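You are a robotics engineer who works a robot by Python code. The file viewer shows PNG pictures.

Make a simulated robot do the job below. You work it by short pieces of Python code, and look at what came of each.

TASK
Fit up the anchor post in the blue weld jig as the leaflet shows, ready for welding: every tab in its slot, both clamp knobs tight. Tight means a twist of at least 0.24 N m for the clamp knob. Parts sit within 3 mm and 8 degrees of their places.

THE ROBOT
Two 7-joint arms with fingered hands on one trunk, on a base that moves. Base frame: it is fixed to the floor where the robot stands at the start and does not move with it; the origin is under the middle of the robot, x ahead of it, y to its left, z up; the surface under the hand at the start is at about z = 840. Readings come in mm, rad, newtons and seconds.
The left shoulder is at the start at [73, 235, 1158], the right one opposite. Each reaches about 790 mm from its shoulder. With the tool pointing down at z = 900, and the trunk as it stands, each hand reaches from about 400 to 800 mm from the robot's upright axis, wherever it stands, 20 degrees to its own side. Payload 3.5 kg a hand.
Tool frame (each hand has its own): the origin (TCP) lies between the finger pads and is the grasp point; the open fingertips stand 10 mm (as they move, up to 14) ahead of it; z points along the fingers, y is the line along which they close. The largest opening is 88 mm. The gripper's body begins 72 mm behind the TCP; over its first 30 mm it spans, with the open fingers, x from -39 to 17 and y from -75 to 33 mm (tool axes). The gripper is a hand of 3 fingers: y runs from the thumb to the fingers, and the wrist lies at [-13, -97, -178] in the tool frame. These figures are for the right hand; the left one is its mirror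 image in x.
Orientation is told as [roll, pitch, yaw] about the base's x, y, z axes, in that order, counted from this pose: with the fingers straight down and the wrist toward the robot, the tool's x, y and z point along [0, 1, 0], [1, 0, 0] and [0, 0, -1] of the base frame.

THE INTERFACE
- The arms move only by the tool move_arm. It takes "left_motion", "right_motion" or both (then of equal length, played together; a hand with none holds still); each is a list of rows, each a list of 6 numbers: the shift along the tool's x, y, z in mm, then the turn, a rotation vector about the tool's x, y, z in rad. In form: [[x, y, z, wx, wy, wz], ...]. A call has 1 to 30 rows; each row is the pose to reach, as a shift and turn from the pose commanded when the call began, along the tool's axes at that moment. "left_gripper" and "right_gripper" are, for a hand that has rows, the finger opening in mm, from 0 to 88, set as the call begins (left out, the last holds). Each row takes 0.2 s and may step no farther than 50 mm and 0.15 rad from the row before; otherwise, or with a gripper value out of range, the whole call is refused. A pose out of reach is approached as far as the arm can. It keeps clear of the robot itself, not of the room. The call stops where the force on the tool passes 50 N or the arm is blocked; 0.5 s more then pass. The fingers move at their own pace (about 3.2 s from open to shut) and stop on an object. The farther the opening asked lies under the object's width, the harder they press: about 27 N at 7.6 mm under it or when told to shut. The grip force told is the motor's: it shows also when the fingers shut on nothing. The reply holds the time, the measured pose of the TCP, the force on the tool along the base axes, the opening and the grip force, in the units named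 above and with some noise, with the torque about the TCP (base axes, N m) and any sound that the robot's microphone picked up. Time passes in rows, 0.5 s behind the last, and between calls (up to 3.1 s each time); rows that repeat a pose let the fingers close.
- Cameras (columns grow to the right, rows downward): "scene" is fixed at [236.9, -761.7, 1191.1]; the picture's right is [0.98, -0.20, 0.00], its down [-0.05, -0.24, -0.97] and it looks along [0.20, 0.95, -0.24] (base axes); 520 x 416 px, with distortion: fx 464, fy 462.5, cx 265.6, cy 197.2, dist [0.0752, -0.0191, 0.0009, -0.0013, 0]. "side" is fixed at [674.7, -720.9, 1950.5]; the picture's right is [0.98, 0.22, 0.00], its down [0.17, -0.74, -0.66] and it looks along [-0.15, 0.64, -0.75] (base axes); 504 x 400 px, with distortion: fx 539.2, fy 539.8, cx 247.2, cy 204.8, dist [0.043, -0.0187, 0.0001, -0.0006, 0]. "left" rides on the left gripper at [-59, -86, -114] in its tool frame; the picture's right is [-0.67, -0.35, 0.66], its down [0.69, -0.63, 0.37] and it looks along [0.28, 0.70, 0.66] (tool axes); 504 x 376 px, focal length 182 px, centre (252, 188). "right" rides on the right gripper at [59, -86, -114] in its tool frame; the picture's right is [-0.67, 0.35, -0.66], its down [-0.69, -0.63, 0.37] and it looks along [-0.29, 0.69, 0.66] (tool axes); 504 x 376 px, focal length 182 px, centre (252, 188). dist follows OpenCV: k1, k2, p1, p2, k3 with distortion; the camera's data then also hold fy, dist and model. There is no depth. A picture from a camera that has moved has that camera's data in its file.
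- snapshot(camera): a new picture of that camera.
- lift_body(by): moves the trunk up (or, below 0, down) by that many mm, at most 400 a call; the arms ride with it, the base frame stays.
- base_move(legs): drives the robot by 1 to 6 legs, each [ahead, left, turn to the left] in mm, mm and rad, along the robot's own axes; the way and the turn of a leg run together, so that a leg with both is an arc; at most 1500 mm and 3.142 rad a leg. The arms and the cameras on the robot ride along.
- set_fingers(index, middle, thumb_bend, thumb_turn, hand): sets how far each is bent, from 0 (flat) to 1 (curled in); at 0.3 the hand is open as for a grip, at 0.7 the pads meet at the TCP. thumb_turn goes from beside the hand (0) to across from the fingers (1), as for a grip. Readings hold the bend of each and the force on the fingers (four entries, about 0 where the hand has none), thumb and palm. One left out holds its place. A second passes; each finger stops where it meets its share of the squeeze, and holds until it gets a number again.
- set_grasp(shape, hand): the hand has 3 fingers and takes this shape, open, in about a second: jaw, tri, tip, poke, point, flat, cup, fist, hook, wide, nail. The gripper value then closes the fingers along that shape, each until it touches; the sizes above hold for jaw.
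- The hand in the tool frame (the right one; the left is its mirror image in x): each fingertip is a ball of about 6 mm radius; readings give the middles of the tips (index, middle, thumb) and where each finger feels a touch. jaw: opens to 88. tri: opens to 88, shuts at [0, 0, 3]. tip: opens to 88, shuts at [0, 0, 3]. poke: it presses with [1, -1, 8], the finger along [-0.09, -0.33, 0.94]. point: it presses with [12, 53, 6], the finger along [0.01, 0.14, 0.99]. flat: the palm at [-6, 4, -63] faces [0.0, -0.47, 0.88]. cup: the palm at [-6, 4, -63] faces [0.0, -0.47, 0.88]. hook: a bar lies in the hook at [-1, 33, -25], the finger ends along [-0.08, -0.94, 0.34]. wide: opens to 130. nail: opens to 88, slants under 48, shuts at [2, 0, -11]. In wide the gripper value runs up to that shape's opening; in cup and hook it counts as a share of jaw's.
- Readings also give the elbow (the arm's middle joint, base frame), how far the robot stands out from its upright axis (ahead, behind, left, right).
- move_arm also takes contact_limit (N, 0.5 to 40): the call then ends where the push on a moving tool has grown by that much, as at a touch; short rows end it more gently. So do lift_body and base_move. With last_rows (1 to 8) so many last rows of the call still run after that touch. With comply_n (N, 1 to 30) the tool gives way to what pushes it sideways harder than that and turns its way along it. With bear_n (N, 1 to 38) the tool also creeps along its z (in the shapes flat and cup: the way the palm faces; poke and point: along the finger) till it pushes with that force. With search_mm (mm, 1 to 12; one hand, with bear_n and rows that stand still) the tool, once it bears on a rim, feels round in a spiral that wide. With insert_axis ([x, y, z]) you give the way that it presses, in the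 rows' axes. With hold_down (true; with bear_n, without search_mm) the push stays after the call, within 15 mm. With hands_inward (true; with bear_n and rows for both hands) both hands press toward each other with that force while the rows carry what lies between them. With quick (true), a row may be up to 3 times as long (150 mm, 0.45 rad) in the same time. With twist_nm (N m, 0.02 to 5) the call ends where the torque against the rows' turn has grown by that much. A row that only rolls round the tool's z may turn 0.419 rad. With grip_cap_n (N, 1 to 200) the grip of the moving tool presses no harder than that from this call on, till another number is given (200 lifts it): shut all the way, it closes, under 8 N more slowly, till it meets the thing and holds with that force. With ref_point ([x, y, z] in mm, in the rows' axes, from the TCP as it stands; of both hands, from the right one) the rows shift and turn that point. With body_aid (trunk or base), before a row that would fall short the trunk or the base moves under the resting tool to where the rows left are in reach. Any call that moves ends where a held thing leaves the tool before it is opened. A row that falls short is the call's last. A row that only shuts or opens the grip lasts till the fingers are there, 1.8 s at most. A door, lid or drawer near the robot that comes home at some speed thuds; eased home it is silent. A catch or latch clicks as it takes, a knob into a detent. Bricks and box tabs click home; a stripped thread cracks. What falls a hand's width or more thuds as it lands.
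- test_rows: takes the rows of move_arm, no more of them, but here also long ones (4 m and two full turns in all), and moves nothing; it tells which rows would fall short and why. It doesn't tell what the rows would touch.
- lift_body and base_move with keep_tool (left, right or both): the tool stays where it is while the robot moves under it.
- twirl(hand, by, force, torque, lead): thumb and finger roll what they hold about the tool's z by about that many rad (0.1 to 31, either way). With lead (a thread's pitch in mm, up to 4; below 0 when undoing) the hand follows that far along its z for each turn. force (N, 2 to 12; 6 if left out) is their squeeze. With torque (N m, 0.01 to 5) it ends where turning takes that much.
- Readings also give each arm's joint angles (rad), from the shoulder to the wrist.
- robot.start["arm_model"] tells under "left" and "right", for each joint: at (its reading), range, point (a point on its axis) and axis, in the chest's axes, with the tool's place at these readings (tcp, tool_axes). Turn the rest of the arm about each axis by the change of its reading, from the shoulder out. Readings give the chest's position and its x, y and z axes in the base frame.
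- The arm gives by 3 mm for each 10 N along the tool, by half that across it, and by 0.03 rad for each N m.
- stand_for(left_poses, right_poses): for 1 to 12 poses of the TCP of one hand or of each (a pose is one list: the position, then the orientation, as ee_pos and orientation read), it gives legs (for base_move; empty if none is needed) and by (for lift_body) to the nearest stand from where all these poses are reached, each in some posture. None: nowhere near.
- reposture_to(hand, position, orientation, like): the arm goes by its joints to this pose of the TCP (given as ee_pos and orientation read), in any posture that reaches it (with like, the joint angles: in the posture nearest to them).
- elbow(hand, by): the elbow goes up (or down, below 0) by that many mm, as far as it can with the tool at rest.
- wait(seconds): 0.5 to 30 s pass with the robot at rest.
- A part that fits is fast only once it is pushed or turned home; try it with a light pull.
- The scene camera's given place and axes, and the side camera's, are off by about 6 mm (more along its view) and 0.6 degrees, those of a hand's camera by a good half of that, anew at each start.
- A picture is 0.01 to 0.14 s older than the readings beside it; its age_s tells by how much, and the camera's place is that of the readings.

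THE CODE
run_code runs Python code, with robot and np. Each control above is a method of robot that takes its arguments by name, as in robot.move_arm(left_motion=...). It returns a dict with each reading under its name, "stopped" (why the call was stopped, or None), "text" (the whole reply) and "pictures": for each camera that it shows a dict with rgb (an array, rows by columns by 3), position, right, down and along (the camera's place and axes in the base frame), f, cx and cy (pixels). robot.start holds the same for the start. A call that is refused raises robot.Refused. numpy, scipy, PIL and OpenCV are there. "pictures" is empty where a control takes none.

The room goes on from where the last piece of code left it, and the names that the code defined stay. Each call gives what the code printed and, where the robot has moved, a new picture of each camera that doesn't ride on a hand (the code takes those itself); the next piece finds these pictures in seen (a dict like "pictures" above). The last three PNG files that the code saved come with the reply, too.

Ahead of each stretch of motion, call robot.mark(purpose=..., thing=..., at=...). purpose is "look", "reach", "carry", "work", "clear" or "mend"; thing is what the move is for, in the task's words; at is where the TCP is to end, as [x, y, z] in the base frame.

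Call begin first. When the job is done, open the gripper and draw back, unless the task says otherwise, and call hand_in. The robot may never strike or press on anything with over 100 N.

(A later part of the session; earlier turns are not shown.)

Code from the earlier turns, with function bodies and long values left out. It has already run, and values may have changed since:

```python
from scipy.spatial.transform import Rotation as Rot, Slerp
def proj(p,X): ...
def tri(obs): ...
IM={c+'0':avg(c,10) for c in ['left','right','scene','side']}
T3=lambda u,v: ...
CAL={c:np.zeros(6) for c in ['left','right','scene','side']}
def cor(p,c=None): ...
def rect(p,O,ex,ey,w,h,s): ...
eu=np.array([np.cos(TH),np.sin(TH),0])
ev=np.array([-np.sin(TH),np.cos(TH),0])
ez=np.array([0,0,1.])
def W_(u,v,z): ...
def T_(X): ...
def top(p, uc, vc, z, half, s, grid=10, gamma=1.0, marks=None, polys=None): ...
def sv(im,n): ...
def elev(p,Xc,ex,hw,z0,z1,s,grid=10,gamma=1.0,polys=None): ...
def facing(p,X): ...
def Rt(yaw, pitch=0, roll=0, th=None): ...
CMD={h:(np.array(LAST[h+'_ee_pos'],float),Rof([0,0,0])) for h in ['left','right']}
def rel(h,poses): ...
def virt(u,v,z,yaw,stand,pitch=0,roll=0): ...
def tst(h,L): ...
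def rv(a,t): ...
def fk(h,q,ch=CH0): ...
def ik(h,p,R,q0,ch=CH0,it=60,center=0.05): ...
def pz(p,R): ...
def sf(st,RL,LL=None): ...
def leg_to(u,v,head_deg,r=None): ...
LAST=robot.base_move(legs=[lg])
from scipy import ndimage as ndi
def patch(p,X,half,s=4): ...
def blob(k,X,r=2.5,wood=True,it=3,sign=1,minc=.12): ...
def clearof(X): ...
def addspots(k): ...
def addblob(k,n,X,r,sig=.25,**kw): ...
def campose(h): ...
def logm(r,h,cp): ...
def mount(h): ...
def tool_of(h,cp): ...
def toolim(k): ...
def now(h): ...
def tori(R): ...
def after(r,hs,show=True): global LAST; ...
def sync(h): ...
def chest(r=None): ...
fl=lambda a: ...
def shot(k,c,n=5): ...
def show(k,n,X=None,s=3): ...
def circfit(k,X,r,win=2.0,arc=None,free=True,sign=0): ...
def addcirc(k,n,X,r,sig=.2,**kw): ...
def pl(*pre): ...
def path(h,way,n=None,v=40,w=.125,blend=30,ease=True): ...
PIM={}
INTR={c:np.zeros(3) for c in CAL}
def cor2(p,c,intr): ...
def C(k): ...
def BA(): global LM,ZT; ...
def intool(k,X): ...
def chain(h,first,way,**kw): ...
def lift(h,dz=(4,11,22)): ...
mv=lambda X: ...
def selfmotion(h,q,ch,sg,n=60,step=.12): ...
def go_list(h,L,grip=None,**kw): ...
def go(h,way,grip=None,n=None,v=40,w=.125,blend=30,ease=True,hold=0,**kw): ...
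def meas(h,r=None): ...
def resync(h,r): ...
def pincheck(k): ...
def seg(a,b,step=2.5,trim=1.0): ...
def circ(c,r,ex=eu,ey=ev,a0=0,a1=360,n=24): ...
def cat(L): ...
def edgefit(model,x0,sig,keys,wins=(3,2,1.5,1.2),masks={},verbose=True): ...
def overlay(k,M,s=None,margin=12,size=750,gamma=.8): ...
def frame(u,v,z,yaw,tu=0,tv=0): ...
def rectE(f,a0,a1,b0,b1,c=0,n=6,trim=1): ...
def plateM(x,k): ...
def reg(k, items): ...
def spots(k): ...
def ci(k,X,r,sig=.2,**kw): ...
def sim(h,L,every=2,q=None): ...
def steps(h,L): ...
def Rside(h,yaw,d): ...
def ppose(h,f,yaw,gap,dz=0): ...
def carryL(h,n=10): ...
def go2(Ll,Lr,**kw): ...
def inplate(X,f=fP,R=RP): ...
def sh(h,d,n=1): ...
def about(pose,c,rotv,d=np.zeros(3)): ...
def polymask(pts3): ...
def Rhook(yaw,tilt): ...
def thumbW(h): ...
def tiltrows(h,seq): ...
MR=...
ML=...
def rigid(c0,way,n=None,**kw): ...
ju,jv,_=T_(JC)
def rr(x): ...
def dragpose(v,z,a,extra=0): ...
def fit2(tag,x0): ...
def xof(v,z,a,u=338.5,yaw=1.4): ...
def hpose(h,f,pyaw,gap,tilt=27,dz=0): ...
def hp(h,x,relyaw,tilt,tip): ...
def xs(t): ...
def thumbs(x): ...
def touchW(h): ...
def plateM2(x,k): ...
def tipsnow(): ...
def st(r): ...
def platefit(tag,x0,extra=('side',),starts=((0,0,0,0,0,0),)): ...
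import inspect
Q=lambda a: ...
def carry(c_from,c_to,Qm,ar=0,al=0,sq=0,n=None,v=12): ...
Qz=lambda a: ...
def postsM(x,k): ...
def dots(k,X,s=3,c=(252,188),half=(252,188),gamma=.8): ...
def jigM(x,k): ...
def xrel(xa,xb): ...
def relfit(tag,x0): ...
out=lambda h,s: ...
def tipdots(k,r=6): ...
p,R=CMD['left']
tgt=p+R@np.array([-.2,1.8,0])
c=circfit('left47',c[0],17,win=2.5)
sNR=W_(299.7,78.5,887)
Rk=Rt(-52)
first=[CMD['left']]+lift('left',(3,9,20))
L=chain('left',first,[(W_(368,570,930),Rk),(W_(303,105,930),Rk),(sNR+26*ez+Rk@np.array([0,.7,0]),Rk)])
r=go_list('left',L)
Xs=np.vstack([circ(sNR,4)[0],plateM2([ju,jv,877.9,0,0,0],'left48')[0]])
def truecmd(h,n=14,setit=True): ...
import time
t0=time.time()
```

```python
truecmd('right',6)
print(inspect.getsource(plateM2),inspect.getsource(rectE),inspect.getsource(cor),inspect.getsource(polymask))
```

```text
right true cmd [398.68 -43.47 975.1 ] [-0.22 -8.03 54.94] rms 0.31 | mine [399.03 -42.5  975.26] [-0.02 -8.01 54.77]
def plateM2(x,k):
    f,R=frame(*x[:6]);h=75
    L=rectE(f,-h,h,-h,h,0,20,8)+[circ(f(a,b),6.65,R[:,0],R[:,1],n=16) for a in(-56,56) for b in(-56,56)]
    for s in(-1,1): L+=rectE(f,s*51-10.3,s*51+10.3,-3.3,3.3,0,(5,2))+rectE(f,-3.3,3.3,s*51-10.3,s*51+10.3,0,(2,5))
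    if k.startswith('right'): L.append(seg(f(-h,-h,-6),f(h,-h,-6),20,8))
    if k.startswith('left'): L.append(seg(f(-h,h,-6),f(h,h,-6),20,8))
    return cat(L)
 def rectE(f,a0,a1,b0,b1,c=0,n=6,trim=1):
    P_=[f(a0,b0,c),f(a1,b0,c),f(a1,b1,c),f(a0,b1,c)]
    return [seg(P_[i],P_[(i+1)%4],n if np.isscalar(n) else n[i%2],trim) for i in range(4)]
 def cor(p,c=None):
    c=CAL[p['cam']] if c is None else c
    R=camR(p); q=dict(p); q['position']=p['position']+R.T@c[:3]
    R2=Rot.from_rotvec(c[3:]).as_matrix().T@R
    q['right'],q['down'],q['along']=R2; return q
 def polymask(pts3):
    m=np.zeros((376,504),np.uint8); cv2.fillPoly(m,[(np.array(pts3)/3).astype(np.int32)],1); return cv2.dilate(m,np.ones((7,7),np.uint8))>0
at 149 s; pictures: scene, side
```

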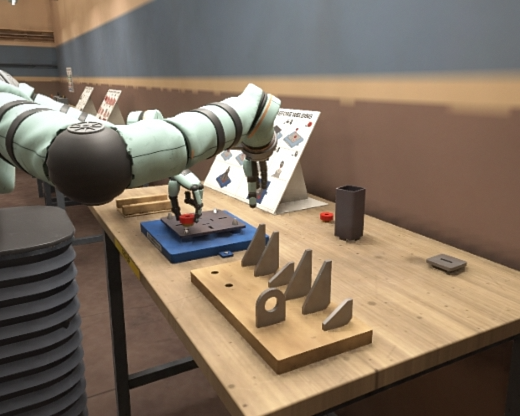

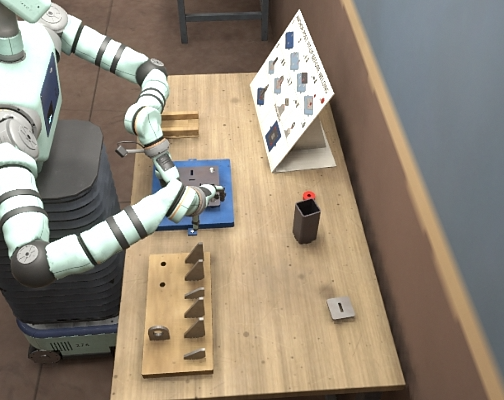

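```python
REG={}
def C0(k): return cor2(IM[k],CAL[IM[k]['cam']]+PIM.get(k,0),INTR[IM[k]['cam']])
def C(k):
    q=C0(k)
    if k in REG:
        Qm,t=REG[k]; q['position']=Qm@q['position']+t
        for a in('right','down','along'): q[a]=Qm@q[a]
    return q
xP0=np.array([ju,jv,877.9,0,0,0]); fP0,RP0=frame(*xP0)
USE={'tube':True,'gus':{'N','F','L','R'}}
def plateM3(x,k):
    f,R=frame(*x[:6]);h=75
    L=rectE(f,-h,h,-h,h,0,20,8)+rectE(f,-110,110,-120,120,-18.3,14,10)
    for s,a,b in((-1,'N','R'),(1,'F','L')):
        if a in USE['gus']: L+=rectE(f,s*51-10.3,s*51+10.3,-3.3,3.3,0,(7,3))
        if b in USE['gus']: L+=rectE(f,-3.3,3.3,s*51-10.3,s*51+10.3,0,(3,7))
        if USE['tube']: L+=rectE(f,s*23.5-1.8,s*23.5+1.8,-8.3,8.3,0,(2,6))+rectE(f,-8.3,8.3,s*23.5-1.8,s*23.5+1.8,0,(6,2))
    return cat(L)
def hmask(k): return {k:MR} if k.startswith('right') else {k:ML} if k.startswith('left') else {}
def regplate(k,d=(0,0,0),wins=(4,3,2,1.2,1),sig=(2,2,2,.4,.4,.4),extra=None):
    REG.pop(k,None); ms=hmask(k)
    if extra is not None: ms={k:ms.get(k,False)|extra}
    x=edgefit(plateM3,xP0+np.r_[d,0,0,0],sig,[k],wins=wins,masks=ms)
    f,R=frame(*x); Qm=RP0@R.T; REG[k]=(Qm,fP0(0,0)-Qm@f(0,0)); return x
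for k in ('left48','right48'): regplate(k)
regplate('scene48',wins=(2,1.2,1))
def knobM(x,k):
    f,R=frame(*x[:6]); cam=C(k)['position']; a=np.radians(np.arange(13)*30); L=[]
    for i in range(12):
        P=lambda j,z:f(17*np.cos(a[j]),17*np.sin(a[j]),z)
        L.append(seg(P(i,0),P(i+1,0),3,1.5))
        m=(P(i,0)+P(i+1,0))/2
        if (m-f(0,0))@(cam-m)>0: L.append(seg(P(i,-x[6]),P(i+1,-x[6]),3,1.5))
    if not k.startswith('scene'): L.append(circ(f(0,0),x[7],R[:,0],R[:,1],n=24))
    return cat(L)
def knobfit(x0,ks):
    best=None
    for y in (0,10,20):
        x=edgefit(knobM,list(x0)+[y,0,0,13,5],[2,2,2,8,4,4,1.5,.4],ks,wins=(3,2,1.5,1))
    return x
X0=tri([(C('left48'),T3(763,695)),(C('right48'),T3(342,333))]); print(T_(X0[0]),X0[1])
xk=knobfit(T_(X0[0]),['left48','right48','scene48'])
sv(np.hstack([overlay(k,knobM(xk,k),size=500) for k in ('left48','right48','scene48')]),'a.png')
```

```text
fit [355.46 133.66 880.22  -0.16   0.07   0.58] sd [0.11 0.06 0.12 0.05 0.1  0.09] n [162] med px 0.11
fit [355.67 136.05 878.07   0.04  -0.1    0.53] sd [0.07 0.18 0.14 0.05 0.09 0.09] n [229] med px 0.19
fit [355.63 134.19 877.69  -0.03  -0.07   0.09] sd [0.56 1.51 0.51 0.18 0.09 0.09] n [210] med px 0.16
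[303.15  80.11 911.58] [array([-0.1,  0. ]), array([-0.,  0.])]
Traceback (most recent call last):
  File "code99", line 42, in <module>
    xk=knobfit(T_(X0[0]),['left48','right48','scene48'])
  File "code99", line 39, in knobfit
    x=edgefit(knobM,list(x0)+[y,0,0,13,5],[2,2,2,8,4,4,1.5,.4],ks,wins=(3,2,1.5,1))
  File "code34", line 27, in edgefit
    so=least_squares(res,(x-x0)/sig,loss='soft_l1' if w==wins[0] else 'cauchy');x=x0+so.x*sig
  File "code34", line 26, in res
    return np.concatenate([((proj(p,model(xx,k)[0][ok])-e)*n).sum(1)/.3 for k,p,ok,e,n in data]+[z])
                                    ~~~~~~~~~~~~~~^^^^
IndexError: boolean index did not match indexed array along axis 0; size of axis is 51 but size of corresponding boolean axis is 54
at 149 s; pictures: none, as the robot has not moved
```

```python
FAR=np.array([0,0,1e5])
def hide(s,vis): return s if vis else (s[0]*0+FAR,s[1])
def knobM(x,k):
    f,R=frame(*x[:6]); f0,_=frame(*XV[:6]); cam=C(k)['position']; a=np.radians(np.arange(13)*30); L=[]
    for i in range(12):
        P=lambda j,z,f=f:f(17*np.cos(a[j]),17*np.sin(a[j]),z)
        L.append(seg(P(i,0),P(i+1,0),3,1.5))
        m=(P(i,0,f0)+P(i+1,0,f0))/2
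        if (m-f0(0,0))@(cam-m)>0: L.append(seg(P(i,-x[6]),P(i+1,-x[6]),3,1.5))
    if not k.startswith('scene'): L.append(circ(f(0,0),x[7],R[:,0],R[:,1],n=24))
    return cat(L)
def knobfit(x0,ks):
    global XV
    for y in (0,10,20):
        XV=list(x0)+[y,0,0,13,5]
        x=edgefit(knobM,XV,[2,2,2,8,4,4,1.5,.4],ks,wins=(3,2,1.5,1))
    return x
xk=knobfit(T_(X0[0]),['left48','right48','scene48'])
sv(np.hstack([overlay(k,knobM(xk,k),size=500) for k in ('left48','right48','scene48')]),'a.png')
```

```text
fit [303.43  80.   911.63  -7.05   0.6   -0.31  12.1    5.03] sd [0.06 0.06 0.07 1.32 0.44 0.43 0.23 0.05] n [61, 68, 38] med px 0.18
fit [303.41  80.01 911.67  16.19   0.82  -0.29  12.11   5.02] sd [0.07 0.06 0.08 1.48 0.45 0.42 0.22 0.05] n [64, 63, 40] med px 0.21
fit [303.45  80.04 911.64  23.15   1.03  -0.39  12.12   5.02] sd [0.06 0.06 0.07 1.25 0.39 0.38 0.26 0.05] n [64, 66, 37] med px 0.18
at 149 s; pictures: a.png
```

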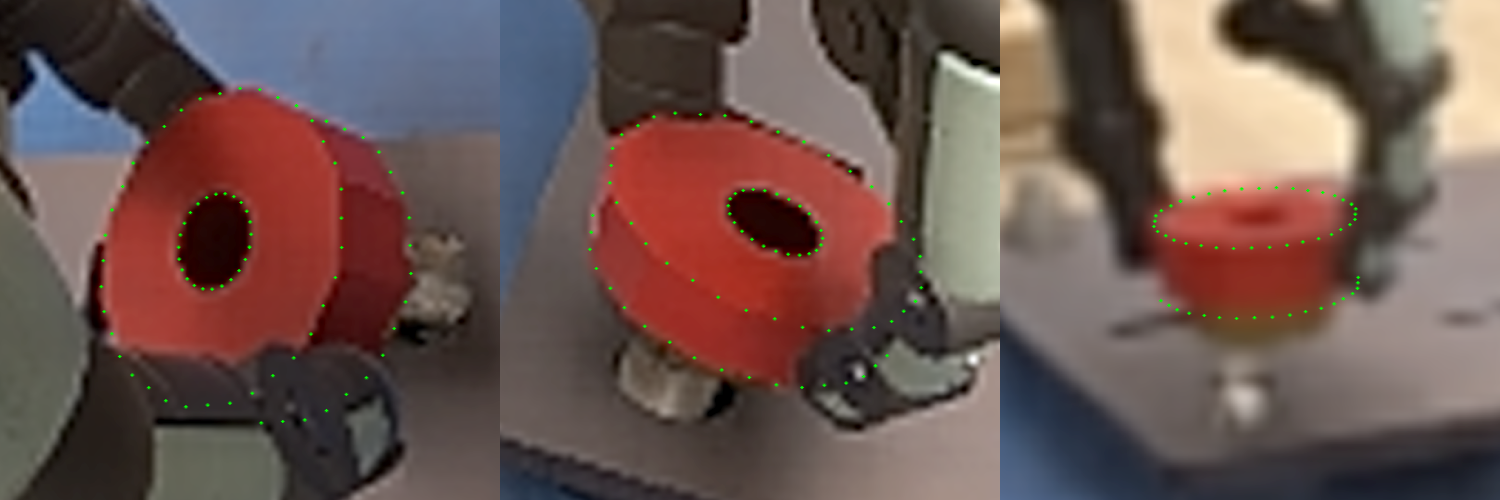

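```python
regplate('right44',(0.9,3.5,0)); regplate('right45')
for k in ('right44','right45'):
    c=circfit(k,W_(299.8,78.4,887),3.6,win=1.2); print(k,T_(c[0]),c[1:])
sv(np.hstack([overlay(k,cat([circ(W_(299.8,78.4,887),3.6),circ(W_(299.8,78.4,877.9),6.65)]),size=500,margin=6) for k in ('right44','right45')]),'b.png')
p,R=CMD['left']; d=-3.65*eu-1.7*ev
L=[(p+d*.6,R),(p+d-ez,R)]+[(p+d-z*ez,R) for z in (3,4.5,6,7.5,9,10.5,12)]
robot.mark(purpose='carry',thing='clamp knob',at=fl(L[-3][0]))
r=go_list('left',L,contact_limit=2.5)
for c_ in ('left','right','scene'): shot(c_+'49',c_)
for k in ('left49','right49'): regplate(k)
regplate('scene49',wins=(2,1.2,1))
xk=knobfit([299.8,78.4,911.6-(910.3-r['left_ee_pos'][2])],['left49','right49','scene49'])
sv(np.hstack([overlay(k,knobM(xk,k),size=500) for k in ('left49','right49','scene49')]),'a.png')
```

```text
fit [356.34 136.92 878.34  -0.08  -0.31  -0.01] sd [0.06 0.15 0.07 0.05 0.05 0.06] n [229] med px 0.11
fit [355.36 136.3  877.33   0.01  -0.29   0.36] sd [0.06 0.19 0.16 0.05 0.08 0.08] n [277] med px 0.19
right44 [298.96  76.96 887.  ] (np.float64(3.9553896837433786), np.float64(0.17355579849439406))
right45 [298.95  77.18 887.  ] (np.float64(3.987984332952359), np.float64(0.19315191287403488))
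t 150.8 stopped: stopped in row 7 (left hand): the force on the tool changed by as much as was asked; the commanded pose now lies on the row's line, as far along as the tool got
  > left_touch: [[0.2, 13.2, 3.1], -, [1.3, -19.8, 2.8]]
  > left joints allow a turn about the tool's z of: [1.745, -1.047]
  > stopped in row 7 (left hand): the force on the tool changed by as much as was asked; the commanded pose now lies on the row's line, as far along as the tool got
left uvz [299.74  75.4  904.16] cmd [299.17  75.   904.86] rpy [  0.37   0.01 -51.59] F [ 0.55  2.13 -3.4 ] T [-0.07 -0.01  0.  ]
   open 25.0 grip 8.0 ff [7.0, 0.1, 0.1, 0.0, 8.6, 0.0] tips [[0.5, 17.4, 2.3], [6.9, -1.8, -49.0], [1.6, -23.8, 2.5]] q [1.276, 0.089, -1.096, 1.667, 1.136, -1.627, 1.243] elb [ 248.  444. 1020.]
fit [356.03 133.75 880.83  -0.21   0.01   0.4 ] sd [0.11 0.06 0.11 0.05 0.1  0.08] n [148] med px 0.11
fit [355.58 135.88 878.19   0.02  -0.1    0.42] sd [0.08 0.18 0.15 0.06 0.09 0.09] n [227] med px 0.2
fit [355.82 134.82 877.47   0.06  -0.04   0.08] sd [0.57 1.55 0.53 0.16 0.09 0.09] n [218] med px 0.15
fit [299.01  77.52 903.89 -10.    -0.57   0.44  11.6    5.01] sd [0.06 0.06 0.07 1.29 0.38 0.39 0.2  0.05] n [64, 69, 45] med px 0.19
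fit [299.03  77.53 903.89  21.06  -0.51   0.6   11.93   5.01] sd [0.06 0.06 0.07 1.27 0.41 0.37 0.16 0.05] n [67, 65, 43] med px 0.17
fit [299.03  77.54 903.89  20.1   -0.48   0.6   11.74   5.02] sd [0.06 0.06 0.07 1.24 0.39 0.37 0.19 0.05] n [66, 68, 43] med px 0.19
at 151 s; pictures: scene, side, b.png, a.png
```

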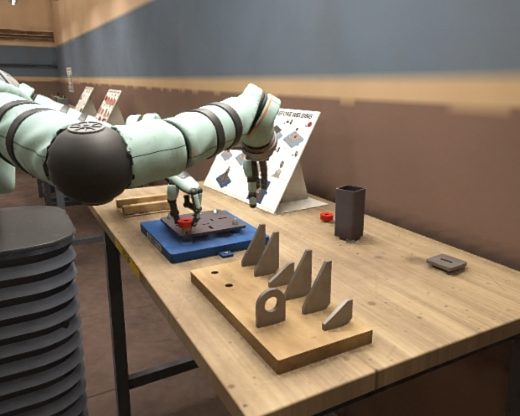

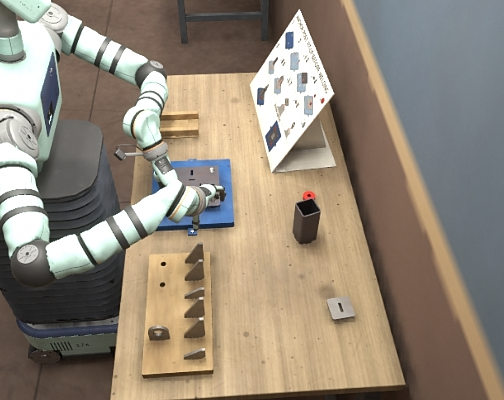

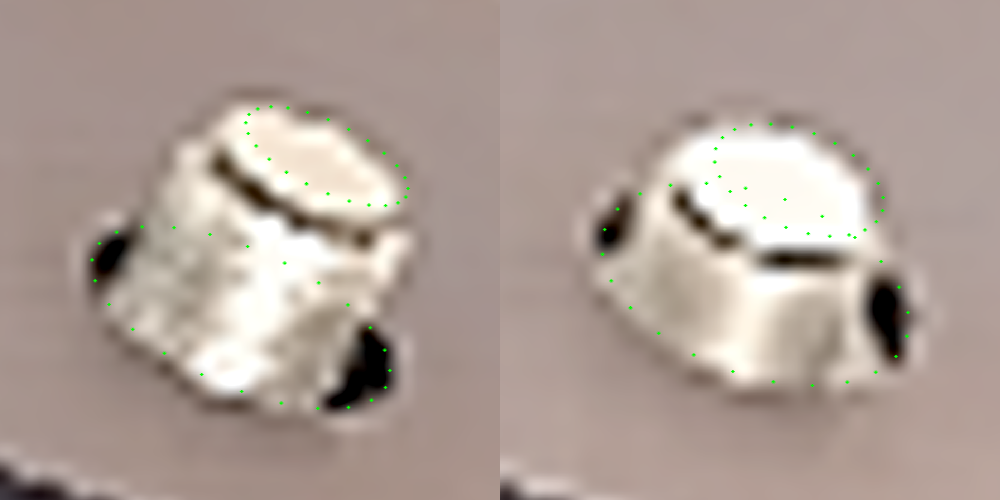

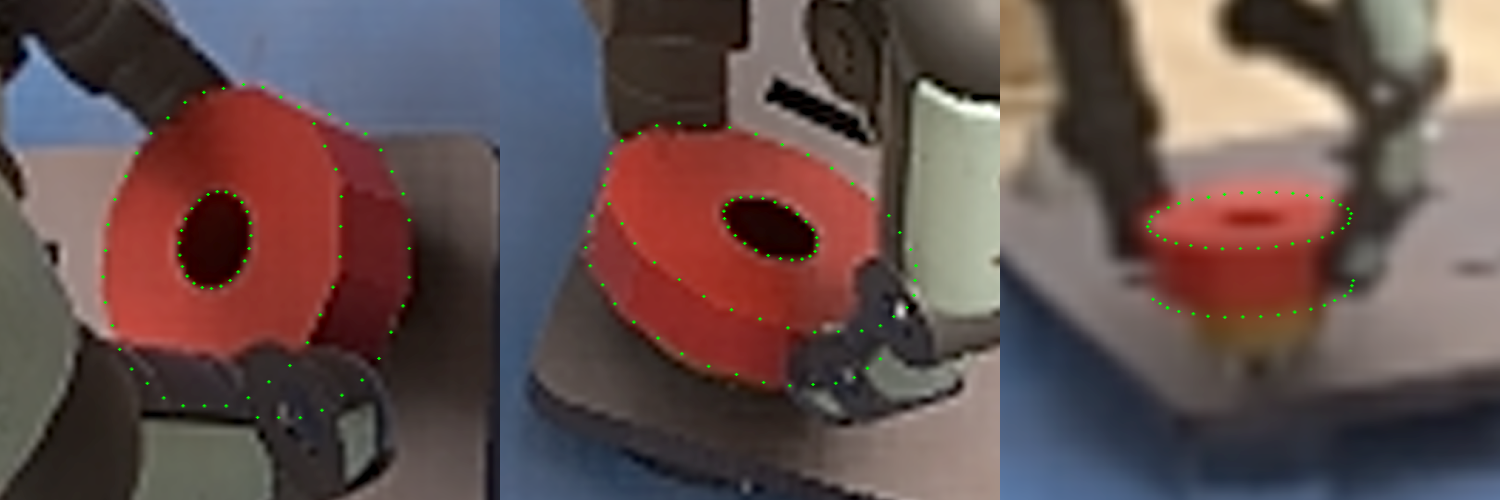

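```python
truecmd('left',6)
p,R=CMD['left']; tgt=p+R@np.array([1.1,-2.0,0])
robot.mark(purpose='work',thing='clamp knob',at=fl(tgt))
r=go_list('left',[(tgt,R)])
r=robot.twirl(hand='left',by=6.28,force=6,torque=0.3,lead=1.5); after(r,['left'])
def knobnow(tag,x0,cams=('left','right','scene')):
    ks=[c_+tag for c_ in cams]
    for c_,k in zip(cams,ks):
        shot(k,c_); regplate(k,**({'wins':(2,1.2,1)} if c_ in('scene','side') else {}))
    X=tri([(C(k),redhole(k,W_(*x0))) for k in ks if k[0]!='s']) if sum(k[0]!='s' for k in ks)>1 else (W_(*x0),None); print(T_(X[0]),X[1])
    xk=knobfit(T_(X[0]),ks)
    sv(np.hstack([overlay(k,knobM(xk,k),size=500) for k in ks]),'a.png'); return xk
def redhole(k,X):
    uv=proj(C(k),X); g=ndi.gaussian_filter(IM[k]['rgb'][...,0].astype(float),2)-ndi.gaussian_filter(IM[k]['rgb'][...,0].astype(float),7)
    x0,y0=uv.round().astype(int); w=7; s=g[y0-w:y0+w+1,x0-w:x0+w+1]; j=np.unravel_index(s.argmin(),s.shape); return np.array([x0-w+j[1],y0-w+j[0]],float)
xk=knobnow('50',[299,77.5,902.4])
```

```text
left true cmd [299.14  75.98 904.05] [  0.26   0.12 -51.72] rms 0.42 | mine [299.17  75.   904.86] [  0.33   0.11 -51.6 ]
t 151.4 stopped: None
  > left_touch: [[0.5, 15.1, 2.9], -, [0.3, -18.5, 3.2]]
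  > left joints allow a turn about the tool's z of: [1.745, -1.047]
left uvz [297.86  76.41 904.09] cmd [298.77  78.23 904.06] rpy [  0.28   0.08 -51.56] F [ 0.74 -0.33 -0.9 ] T [ 0.   -0.05  0.  ]
   open 25.0 grip 8.4 ff [8.7, 0.0, 0.0, 0.0, 7.6, 0.1] tips [[-0.9, 17.9, 3.0], [6.9, -1.8, -49.0], [0.7, -21.7, 3.1]] q [1.274, 0.096, -1.096, 1.676, 1.14, -1.632, 1.246] elb [ 246.  442. 1024.]
t 175.8 stopped: None
  > fingers rolled: 6.231
  > strokes: 12
left uvz [299.44  76.83 901.5 ] cmd [298.77  78.23 904.06] rpy [  0.25   0.06 -51.52] F [-0.74  0.65  0.5 ] T [-0.04 -0.03  0.  ]
   open 34.6 grip 0.1 ff [0.1, 0.0, 0.0, 0.0, 0.1, 0.1] tips [[-0.2, 22.7, 3.6], [8.1, -1.3, -43.8], [0.8, -26.2, 3.0]] q [1.272, 0.094, -1.098, 1.674, 1.136, -1.628, 1.244] elb [ 247.  444. 1020.]
fit [356.22 133.21 879.07  -0.17  -0.03   0.48] sd [0.12 0.06 0.12 0.06 0.1  0.09] n [148] med px 0.12
fit [355.76 136.07 878.08  -0.01  -0.04   0.56] sd [0.07 0.18 0.15 0.06 0.08 0.09] n [228] med px 0.17
fit [355.83 134.49 877.54   0.02  -0.08   0.08] sd [0.55 1.49 0.51 0.16 0.08 0.09] n [219] med px 0.16
[299.21  78.23 901.17] [array([ 0.6, -0.2]), array([ 0.5, -0.2])]
fit [299.01  77.54 902.07   3.16  -0.78   0.07  11.52   5.  ] sd [0.07 0.06 0.08 1.43 0.45 0.43 0.2  0.06] n [67, 69, 48] med px 0.23
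fit [299.03  77.53 902.06  11.38  -0.66   0.25  11.7    4.99] sd [0.07 0.07 0.08 1.23 0.46 0.35 0.17 0.06] n [68, 71, 50] med px 0.2
fit [299.04  77.57 902.06  12.17  -0.86   0.61  11.67   5.  ] sd [0.06 0.06 0.07 1.23 0.41 0.35 0.2  0.06] n [67, 69, 49] med px 0.2
at 176 s; pictures: scene, side, a.png
```

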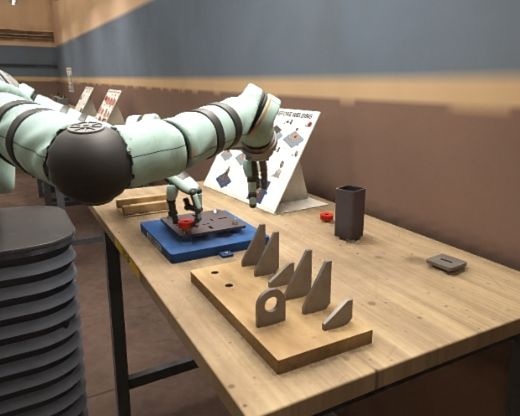

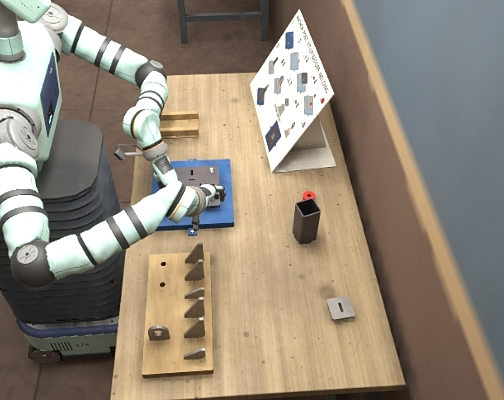

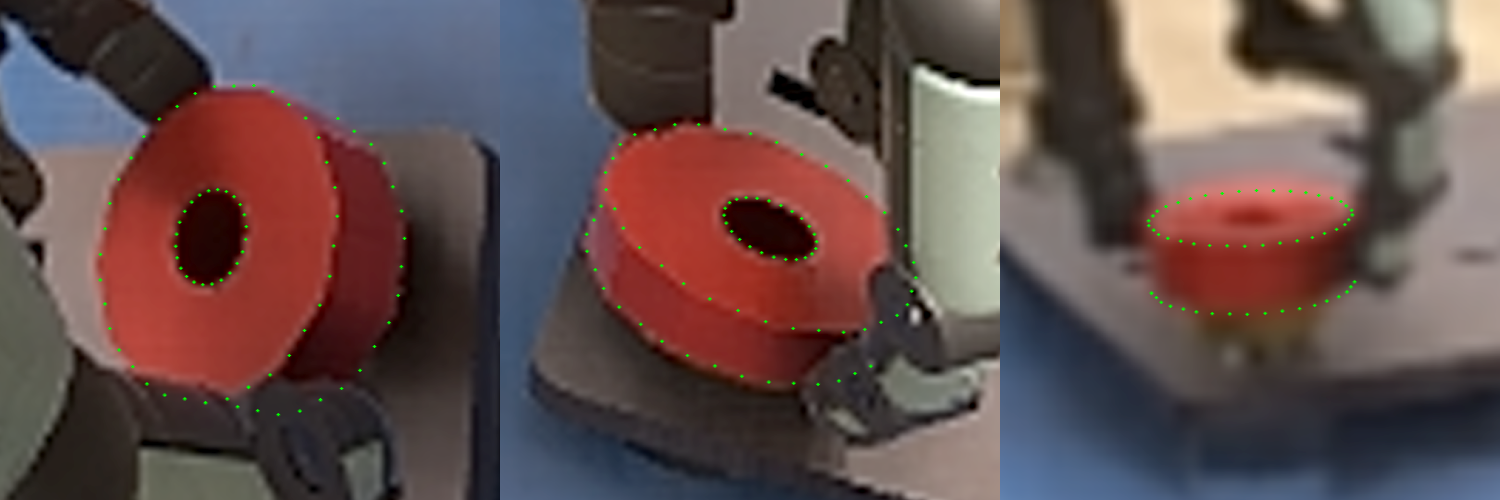

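```python
robot.mark(purpose='work',thing='clamp knob',at=fl(tgt-6*ez))
r=robot.twirl(hand='left',by=20,force=7,torque=0.32,lead=1.8); after(r,['left'])
xk=knobnow('51',[299,77.5,898])
```

```text
t 237.0 stopped: None
  > left_mean force: [-0.74, 0.24, 0.02]
  > right_mean force: [-0.19, 0.05, 0.15]
  > fingers rolled: 18.378
  > strokes: 30
left uvz [298.06  76.35 896.34] cmd [298.77  78.23 904.06] rpy [  0.28   0.13 -51.65] F [0.44 0.07 1.5 ] T [ 0.03 -0.02 -0.02]
   open 27.8 grip 0.0 ff [0.0, 0.0, 0.0, 0.0, 0.1, 0.0] tips [[-9.5, 21.8, 3.4], [7.0, -4.0, -41.0], [9.0, -24.4, 3.3]] q [1.262, 0.094, -1.105, 1.669, 1.122, -1.614, 1.237] elb [ 244.  442. 1019.]
fit [354.83 132.48 879.18  -0.29   0.06   0.42] sd [0.11 0.06 0.11 0.05 0.1  0.08] n [158] med px 0.12
fit [355.58 135.83 877.98   0.03  -0.11   0.35] sd [0.07 0.18 0.15 0.06 0.09 0.09] n [222] med px 0.19
fit [355.62 134.72 877.63   0.08   0.08   0.11] sd [0.59 1.54 0.54 0.17 0.11 0.1 ] n [213] med px 0.19
[298.72  78.49 896.05] [array([ 0.2, -0.1]), array([ 0.2, -0.1])]
fit [299.21  77.68 896.4  -11.19   0.16   0.29  11.8    4.98] sd [0.06 0.06 0.07 1.11 0.35 0.34 0.15 0.05] n [65, 68, 38] med px 0.13
fit [299.22  77.7  896.39  17.51   0.38   0.4   11.76   4.98] sd [0.05 0.05 0.07 1.09 0.35 0.32 0.14 0.05] n [68, 67, 34] med px 0.11
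fit [299.21  77.71 896.41  17.79   0.38   0.47  11.73   4.98] sd [0.05 0.05 0.07 1.05 0.35 0.31 0.15 0.05] n [70, 67, 34] med px 0.11
at 237 s; pictures: scene, side, a.png
```

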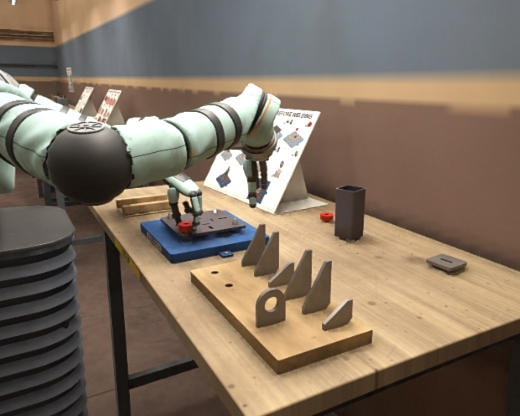

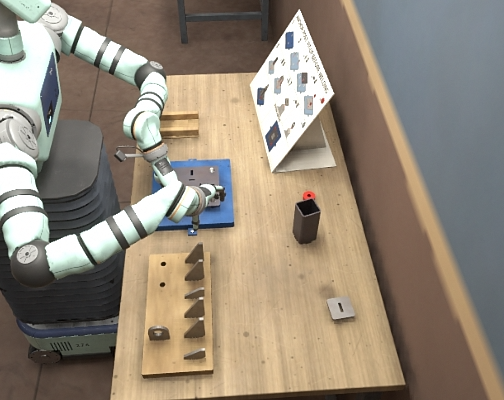

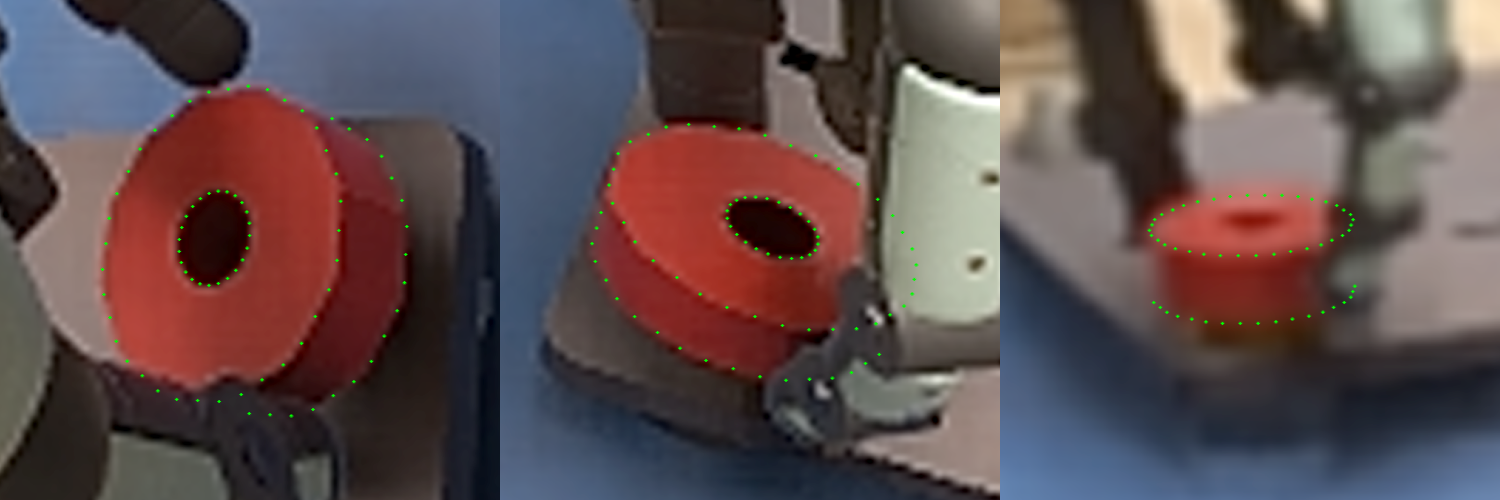

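```python
robot.mark(purpose='work',thing='clamp knob',at=fl(tgt-7.5*ez))
r=robot.twirl(hand='left',by=9,force=7,torque=0.32,lead=2); after(r,['left']); print(r['text'])
xk=knobnow('52',[299,77.5,896])
```

```text
t 264.9 stopped: the grip shut on nothing
  > left_mean force: [2.44, -1.9, 1.97]
  > left_touch: [[1.1, 11.4, 10.7], -, -]
  > right_mean force: [-0.16, -0.06, -0.2]
  > fingers rolled: 3.875
  > strokes: 7
left uvz [302.61  74.23 906.02] cmd [298.77  78.23 904.06] rpy [  0.46   0.08 -51.6 ] F [ 4.74 -4.69 -1.  ] T [-0.03 -0.03  0.  ]
   open 9.0 grip 9.0 ff [7.8, 0.1, 0.0, 0.1, 0.1, 0.1] tips [[-1.3, 9.6, 3.2], [7.2, -3.4, -46.9], [-1.0, -4.2, -1.3]] q [1.342, 0.12, -1.143, 1.665, 1.171, -1.573, 1.272] elb [ 254.  443. 1039.]
t: 264.9
left_ee_pos: [266.1, 158.4, 906.3]
left_orientation: [0.007, 0.004, -0.603]
left_force: [5.9, -3.1, -1.0]
left_mean force: [2.44, -1.9, 1.97]
left_torque: [-0.02, -0.04, 0.0]
left_opening: 9.0
left_grasp_force: 9.0
left_shape: tip
left_bend: [0.65, 0.99, 0.65, 1.0]
left_finger forces: [7.8, 0.1, 0.0, 0.1, 0.1, 0.1]
left_fingertips: [[-1.3, 9.6, 3.2], [7.2, -3.4, -46.9], [-1.0, -4.2, -1.3]]
left_touch: [[1.1, 11.4, 10.7], -, -]
left_joint angles: [1.342, 0.12, -1.143, 1.665, 1.171, -1.573, 1.272]
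left_elbow: [113.0, 498.2, 1039.2]
right_ee_pos: [396.0, 74.9, 975.0]
right_orientation: [0.002, -0.142, 1.252]
right_force: [0.0, 0.4, -0.2]
right_mean force: [-0.16, -0.06, -0.2]
right_torque: [-0.02, 0.01, -0.05]
right_opening: 87.1
right_grasp_force: 0.0
right_shape: jaw
right_bend: [0.31, 0.3, 0.3, 0.97]
right_finger forces: [0.1, 0.0, 0.0, 0.0, 0.1, 0.0]
right_fingertips: [[5.1, 47.8, 2.8], [-10.0, 50.1, 4.0], [0.1, -50.1, 0.8]]
right_joint angles: [0.559, 1.37, -0.272, 1.836, 2.155, -1.218, -0.209]
right_elbow: [143.9, -222.4, 1098.0]
trunk travel left (down, up): [-225.0, 230.0]
robot x, y, heading: [-163.5, 226.9, 0.3]
stands out: [537.0, 262.0, 303.0, 595.0]
chest position: [-147.7, 231.4, 1148.6]
chest axes: [[0.9454, 0.2925, -0.1436], [-0.2951, 0.9555, 0.0032], [0.1381, 0.0393, 0.9896]]
fingers rolled: 3.875
strokes: 7
stopped: the grip shut on nothing
fit [355.83 133.47 879.2   -0.26  -0.06   0.45] sd [0.09 0.05 0.11 0.05 0.1  0.08] n [161] med px 0.11
fit [355.05 135.72 877.15   0.01  -0.15   0.41] sd [0.08 0.18 0.15 0.07 0.09 0.1 ] n [218] med px 0.12
fit [355.88 134.99 877.26  -0.03  -0.03   0.07] sd [0.6  1.63 0.55 0.16 0.09 0.09] n [225] med px 0.18
[298.14  79.3  895.71] [array([ 0.6, -0.2]), array([ 0.5, -0.1])]
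fit [298.99  77.58 896.63  -5.56   0.42   1.13  11.63   4.92] sd [0.07 0.07 0.12 1.15 0.5  0.48 0.2  0.08] n [59, 58, 46] med px 0.21
fit [299.01  77.63 896.44  11.55   0.25   1.03  11.61   4.86] sd [0.07 0.06 0.12 1.21 0.46 0.53 0.18 0.07] n [59, 54, 47] med px 0.2
fit [298.95  77.67 896.36  12.27   0.46   1.89  11.45   4.82] sd [0.07 0.06 0.11 1.23 0.4  0.41 0.18 0.07] n [58, 56, 48] med px 0.21
at 268 s; pictures: scene, side, a.png
```

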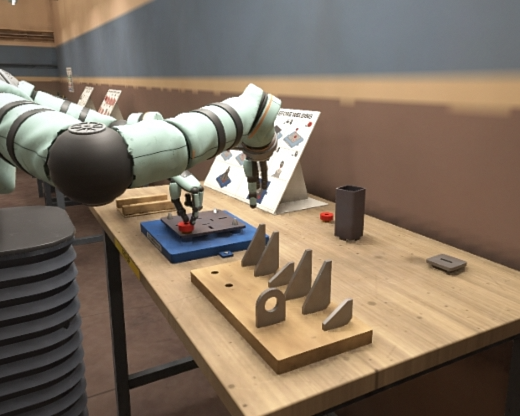

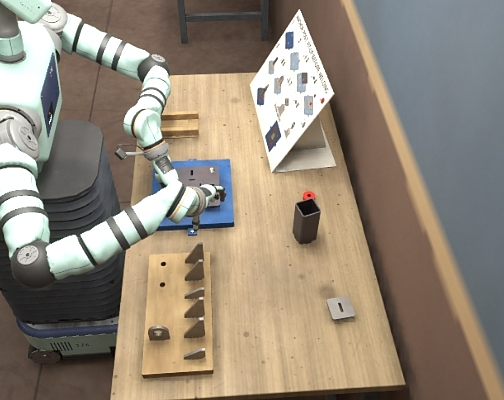

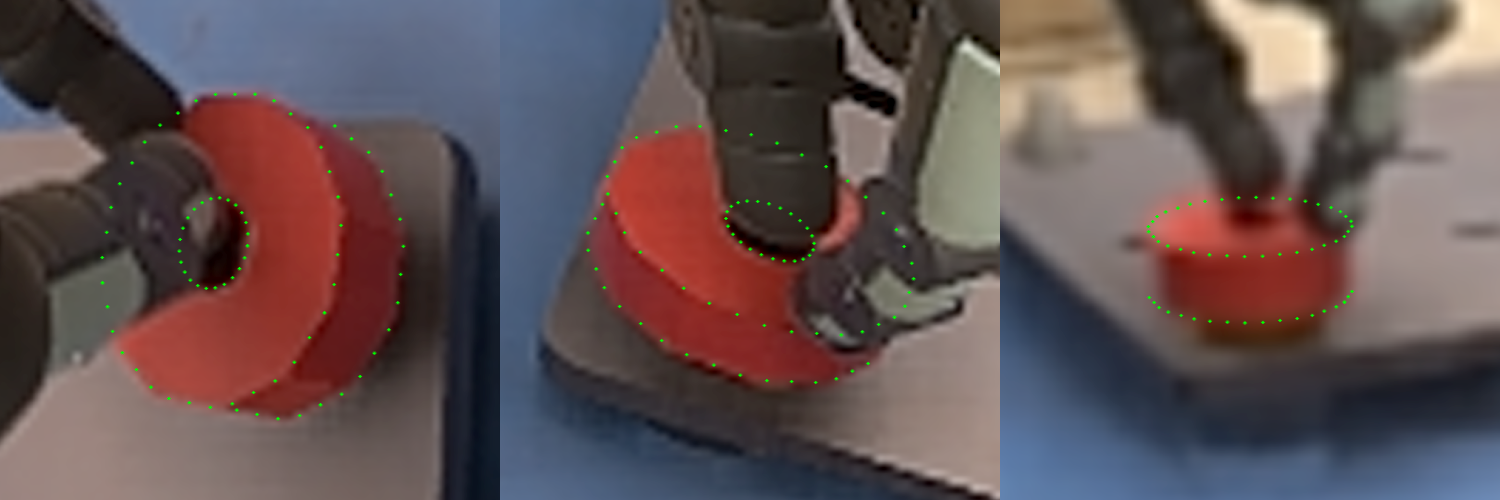

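```python
truecmd('left',6)
pk=W_(298.9,78.0,894.3); Rk=CMD['left'][1]
robot.mark(purpose='mend',thing='clamp knob',at=fl(pk))
r=go_list('left',[(CMD['left'][0]+4*ez,Rk)],grip=88)
r=after(robot.set_grasp(shape='tri',hand='left'),['left'])
Rk=Rt(-35)
r=go('left',[(pk+8*ez,Rt(-42)),(pk,Rk)],grip=44,n=6,grip_cap_n=20)
shot('left53','left'); sv(dots('left53',tipdots('left53'),8,(275,235),(80,70)),'a.png')
```

```text
left true cmd [300.39  75.5  906.97] [  0.34   0.11 -51.65] rms 0.94 | mine [298.77  78.23 904.06] [  0.26   0.12 -51.72]
t 271.9 stopped: None
  > left joints allow a turn about the tool's z of: [1.745, -1.222]
left uvz [300.36  76.7  910.7 ] cmd [298.77  78.23 908.06] rpy [  0.23   0.26 -51.62] F [ 0.29 -0.09 -0.6 ] T [-0.01  0.    0.  ]
   open 75.7 grip 0.1 ff [0.0, 0.0, 0.0, 0.0, 0.1, 0.0] tips [[0.8, 46.4, 1.8], [7.7, -3.6, -41.1], [0.0, -46.7, 1.9]] q [1.351, 0.122, -1.136, 1.672, 1.187, -1.585, 1.278] elb [ 258.  446. 1043.]
t 273.4 stopped: None
left uvz [300.5   76.56 910.6 ] cmd [298.77  78.23 908.06] rpy [  0.23   0.28 -51.62] F [0.82 0.27 0.4 ] T [ 0.01 -0.    0.  ]
   open 85.0 grip 0.1 ff [0.0, 0.0, 0.0, 0.0, 0.0, 0.0] tips [[-6.8, 48.5, 2.1], [9.5, 45.6, 3.1], [0.2, -50.5, 1.0]] q [1.351, 0.122, -1.138, 1.67, 1.185, -1.585, 1.278] elb [ 258.  446. 1043.]
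t 275.0 stopped: None
  > left joints allow a turn about the tool's z of: [2.094, -0.873]
left uvz [300.14  74.62 895.83] cmd [298.9  78.  894.3] rpy [ -0.26   0.38 -34.72] F [0.65 0.43 0.8 ] T [-0.01 -0.03  0.02]
   open 43.7 grip 0.0 ff [0.1, 0.0, 0.1, 0.0, 0.0, 0.0] tips [[-7.5, 28.9, 4.6], [6.8, 27.1, 3.0], [-0.5, -28.5, 2.5]] q [1.332, 0.054, -1.175, 1.646, 1.117, -1.777, 1.662] elb [ 250.  424. 1030.]
at 275 s; pictures: scene, side, a.png
```

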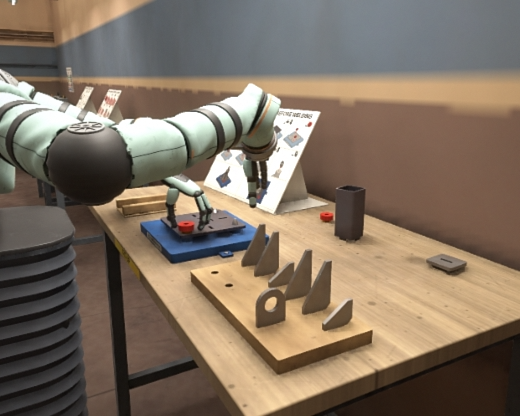

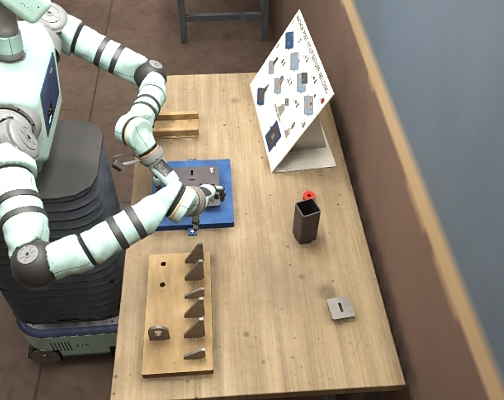

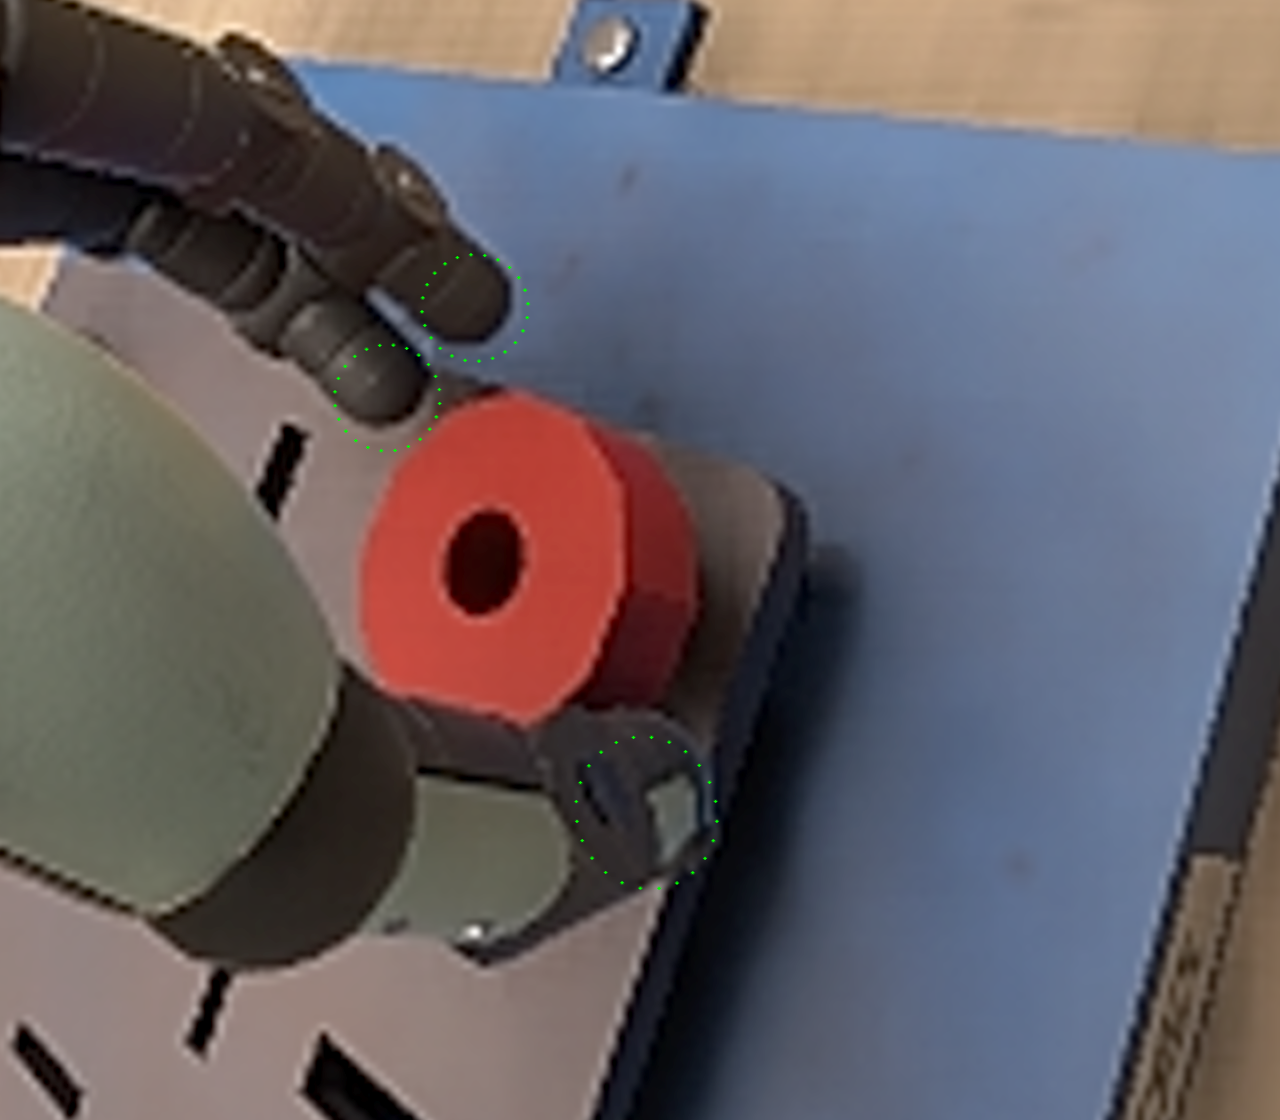

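```python
truecmd('left',6)
for k in ('left51','left53'):
    REG.pop(k,None); regplate(k); p,R=toolim(k); Qm,t=REG[k]; print(k,(Qm.T@(W_(299.1,77.6,896.4)-t)-p)@R)
dk=(Qm.T@(W_(299.1,77.6,896.4)-t)-p)@R
```

```text
left true cmd [299.82  76.03 896.61] [  0.08  -0.03 -34.93] rms 0.66 | mine [298.9  78.  894.3] [  0.   0. -35.]
fit [354.83 132.48 879.18  -0.29   0.06   0.42] sd [0.11 0.06 0.11 0.05 0.1  0.08] n [158] med px 0.12
left51 [-0.25  0.27 -1.68]
fit [355.69 133.13 879.19  -0.15  -0.1    0.42] sd [0.11 0.09 0.11 0.06 0.1  0.12] n [138] med px 0.14
left53 [ 0.91 -2.06 -2.37]
at 275 s; pictures: scene, side
```

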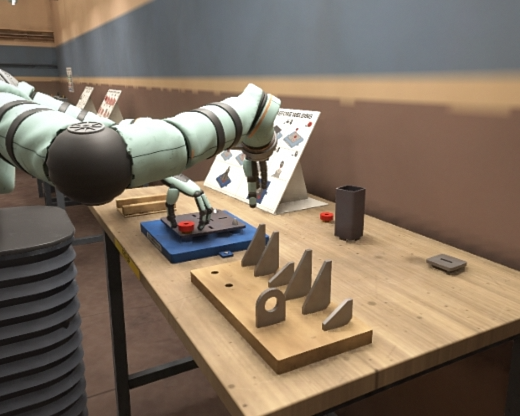

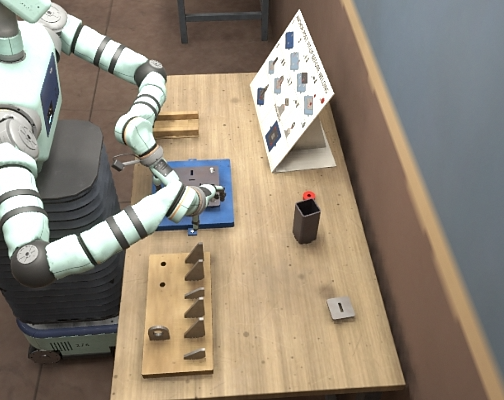

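```python
def truecmd(h,n=4,setit=True):
    rng=np.random.default_rng(0); A=[];B=[]
    t=np.array(LAST[h+'_fingertips']); key=h+' fingertips at the last pose, as now bent (base frame)'
    D=np.array([[1,1,1],[1,-1,-1],[-1,1,-1],[-1,-1,1]])*700.+rng.normal(size=(4,3))
    for d in D:
        r=robot.test_rows(**{h+'_motion':[list(d)+[0,0,0]]})
        A.append(d+t.mean(0)); B.append(np.array(r[key]).mean(0))
    A=np.array(A);B=np.array(B); R=Rot.align_vectors(B-B.mean(0),A-A.mean(0))[0].as_matrix(); p=B.mean(0)-R@A.mean(0)
    e=np.sqrt(np.mean((A@R.T+p-B)**2))
    print(h,'true cmd',T_(p),tori(R),'rms %.2f'%e,'| mine',T_(CMD[h][0]),tori(CMD[h][1]))
    assert e<1
    if setit: CMD[h]=(p,R)
truecmd('left')
p,R=CMD['left']; tgt=p+R@np.array([1.4,-4.2,2.3])
robot.mark(purpose='work',thing='clamp knob',at=fl(tgt))
r=go_list('left',[(tgt,R)]*5,grip=0,grip_cap_n=20)
shot('left54','left'); sv(dots('left54',tipdots('left54'),6,(275,235),(80,70)),'a.png')
```

```text
left true cmd [299.81  76.11 896.86] [  0.08  -0.05 -34.93] rms 0.12 | mine [298.9  78.  894.3] [  0.   0. -35.]
t 276.4 stopped: None
  > left_mean force: [0.64, 0.11, -0.03]
  > left_touch: [[-6.4, 16.0, 4.2], [5.5, 15.8, 2.9], [0.5, -16.7, 3.3]]
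  > right_mean force: [0.09, 0.03, -0.32]
  > left joints allow a turn about the tool's z of: [2.094, -0.873]
left uvz [296.98  80.7  894.78] cmd [297.17  79.67 894.56] rpy [ -0.23   0.17 -34.68] F [ 1.31  0.86 -0.6 ] T [-0.02  0.05 -0.05]
   open 23.5 grip 20.0 ff [10.1, 9.3, 0.0, 0.0, 19.3, 0.0] tips [[-8.4, 18.6, 3.4], [7.8, 18.0, 3.6], [0.0, -18.9, 3.0]] q [1.323, 0.065, -1.18, 1.67, 1.117, -1.787, 1.674] elb [ 249.  432. 1031.]
at 276 s; pictures: scene, side, a.png
```

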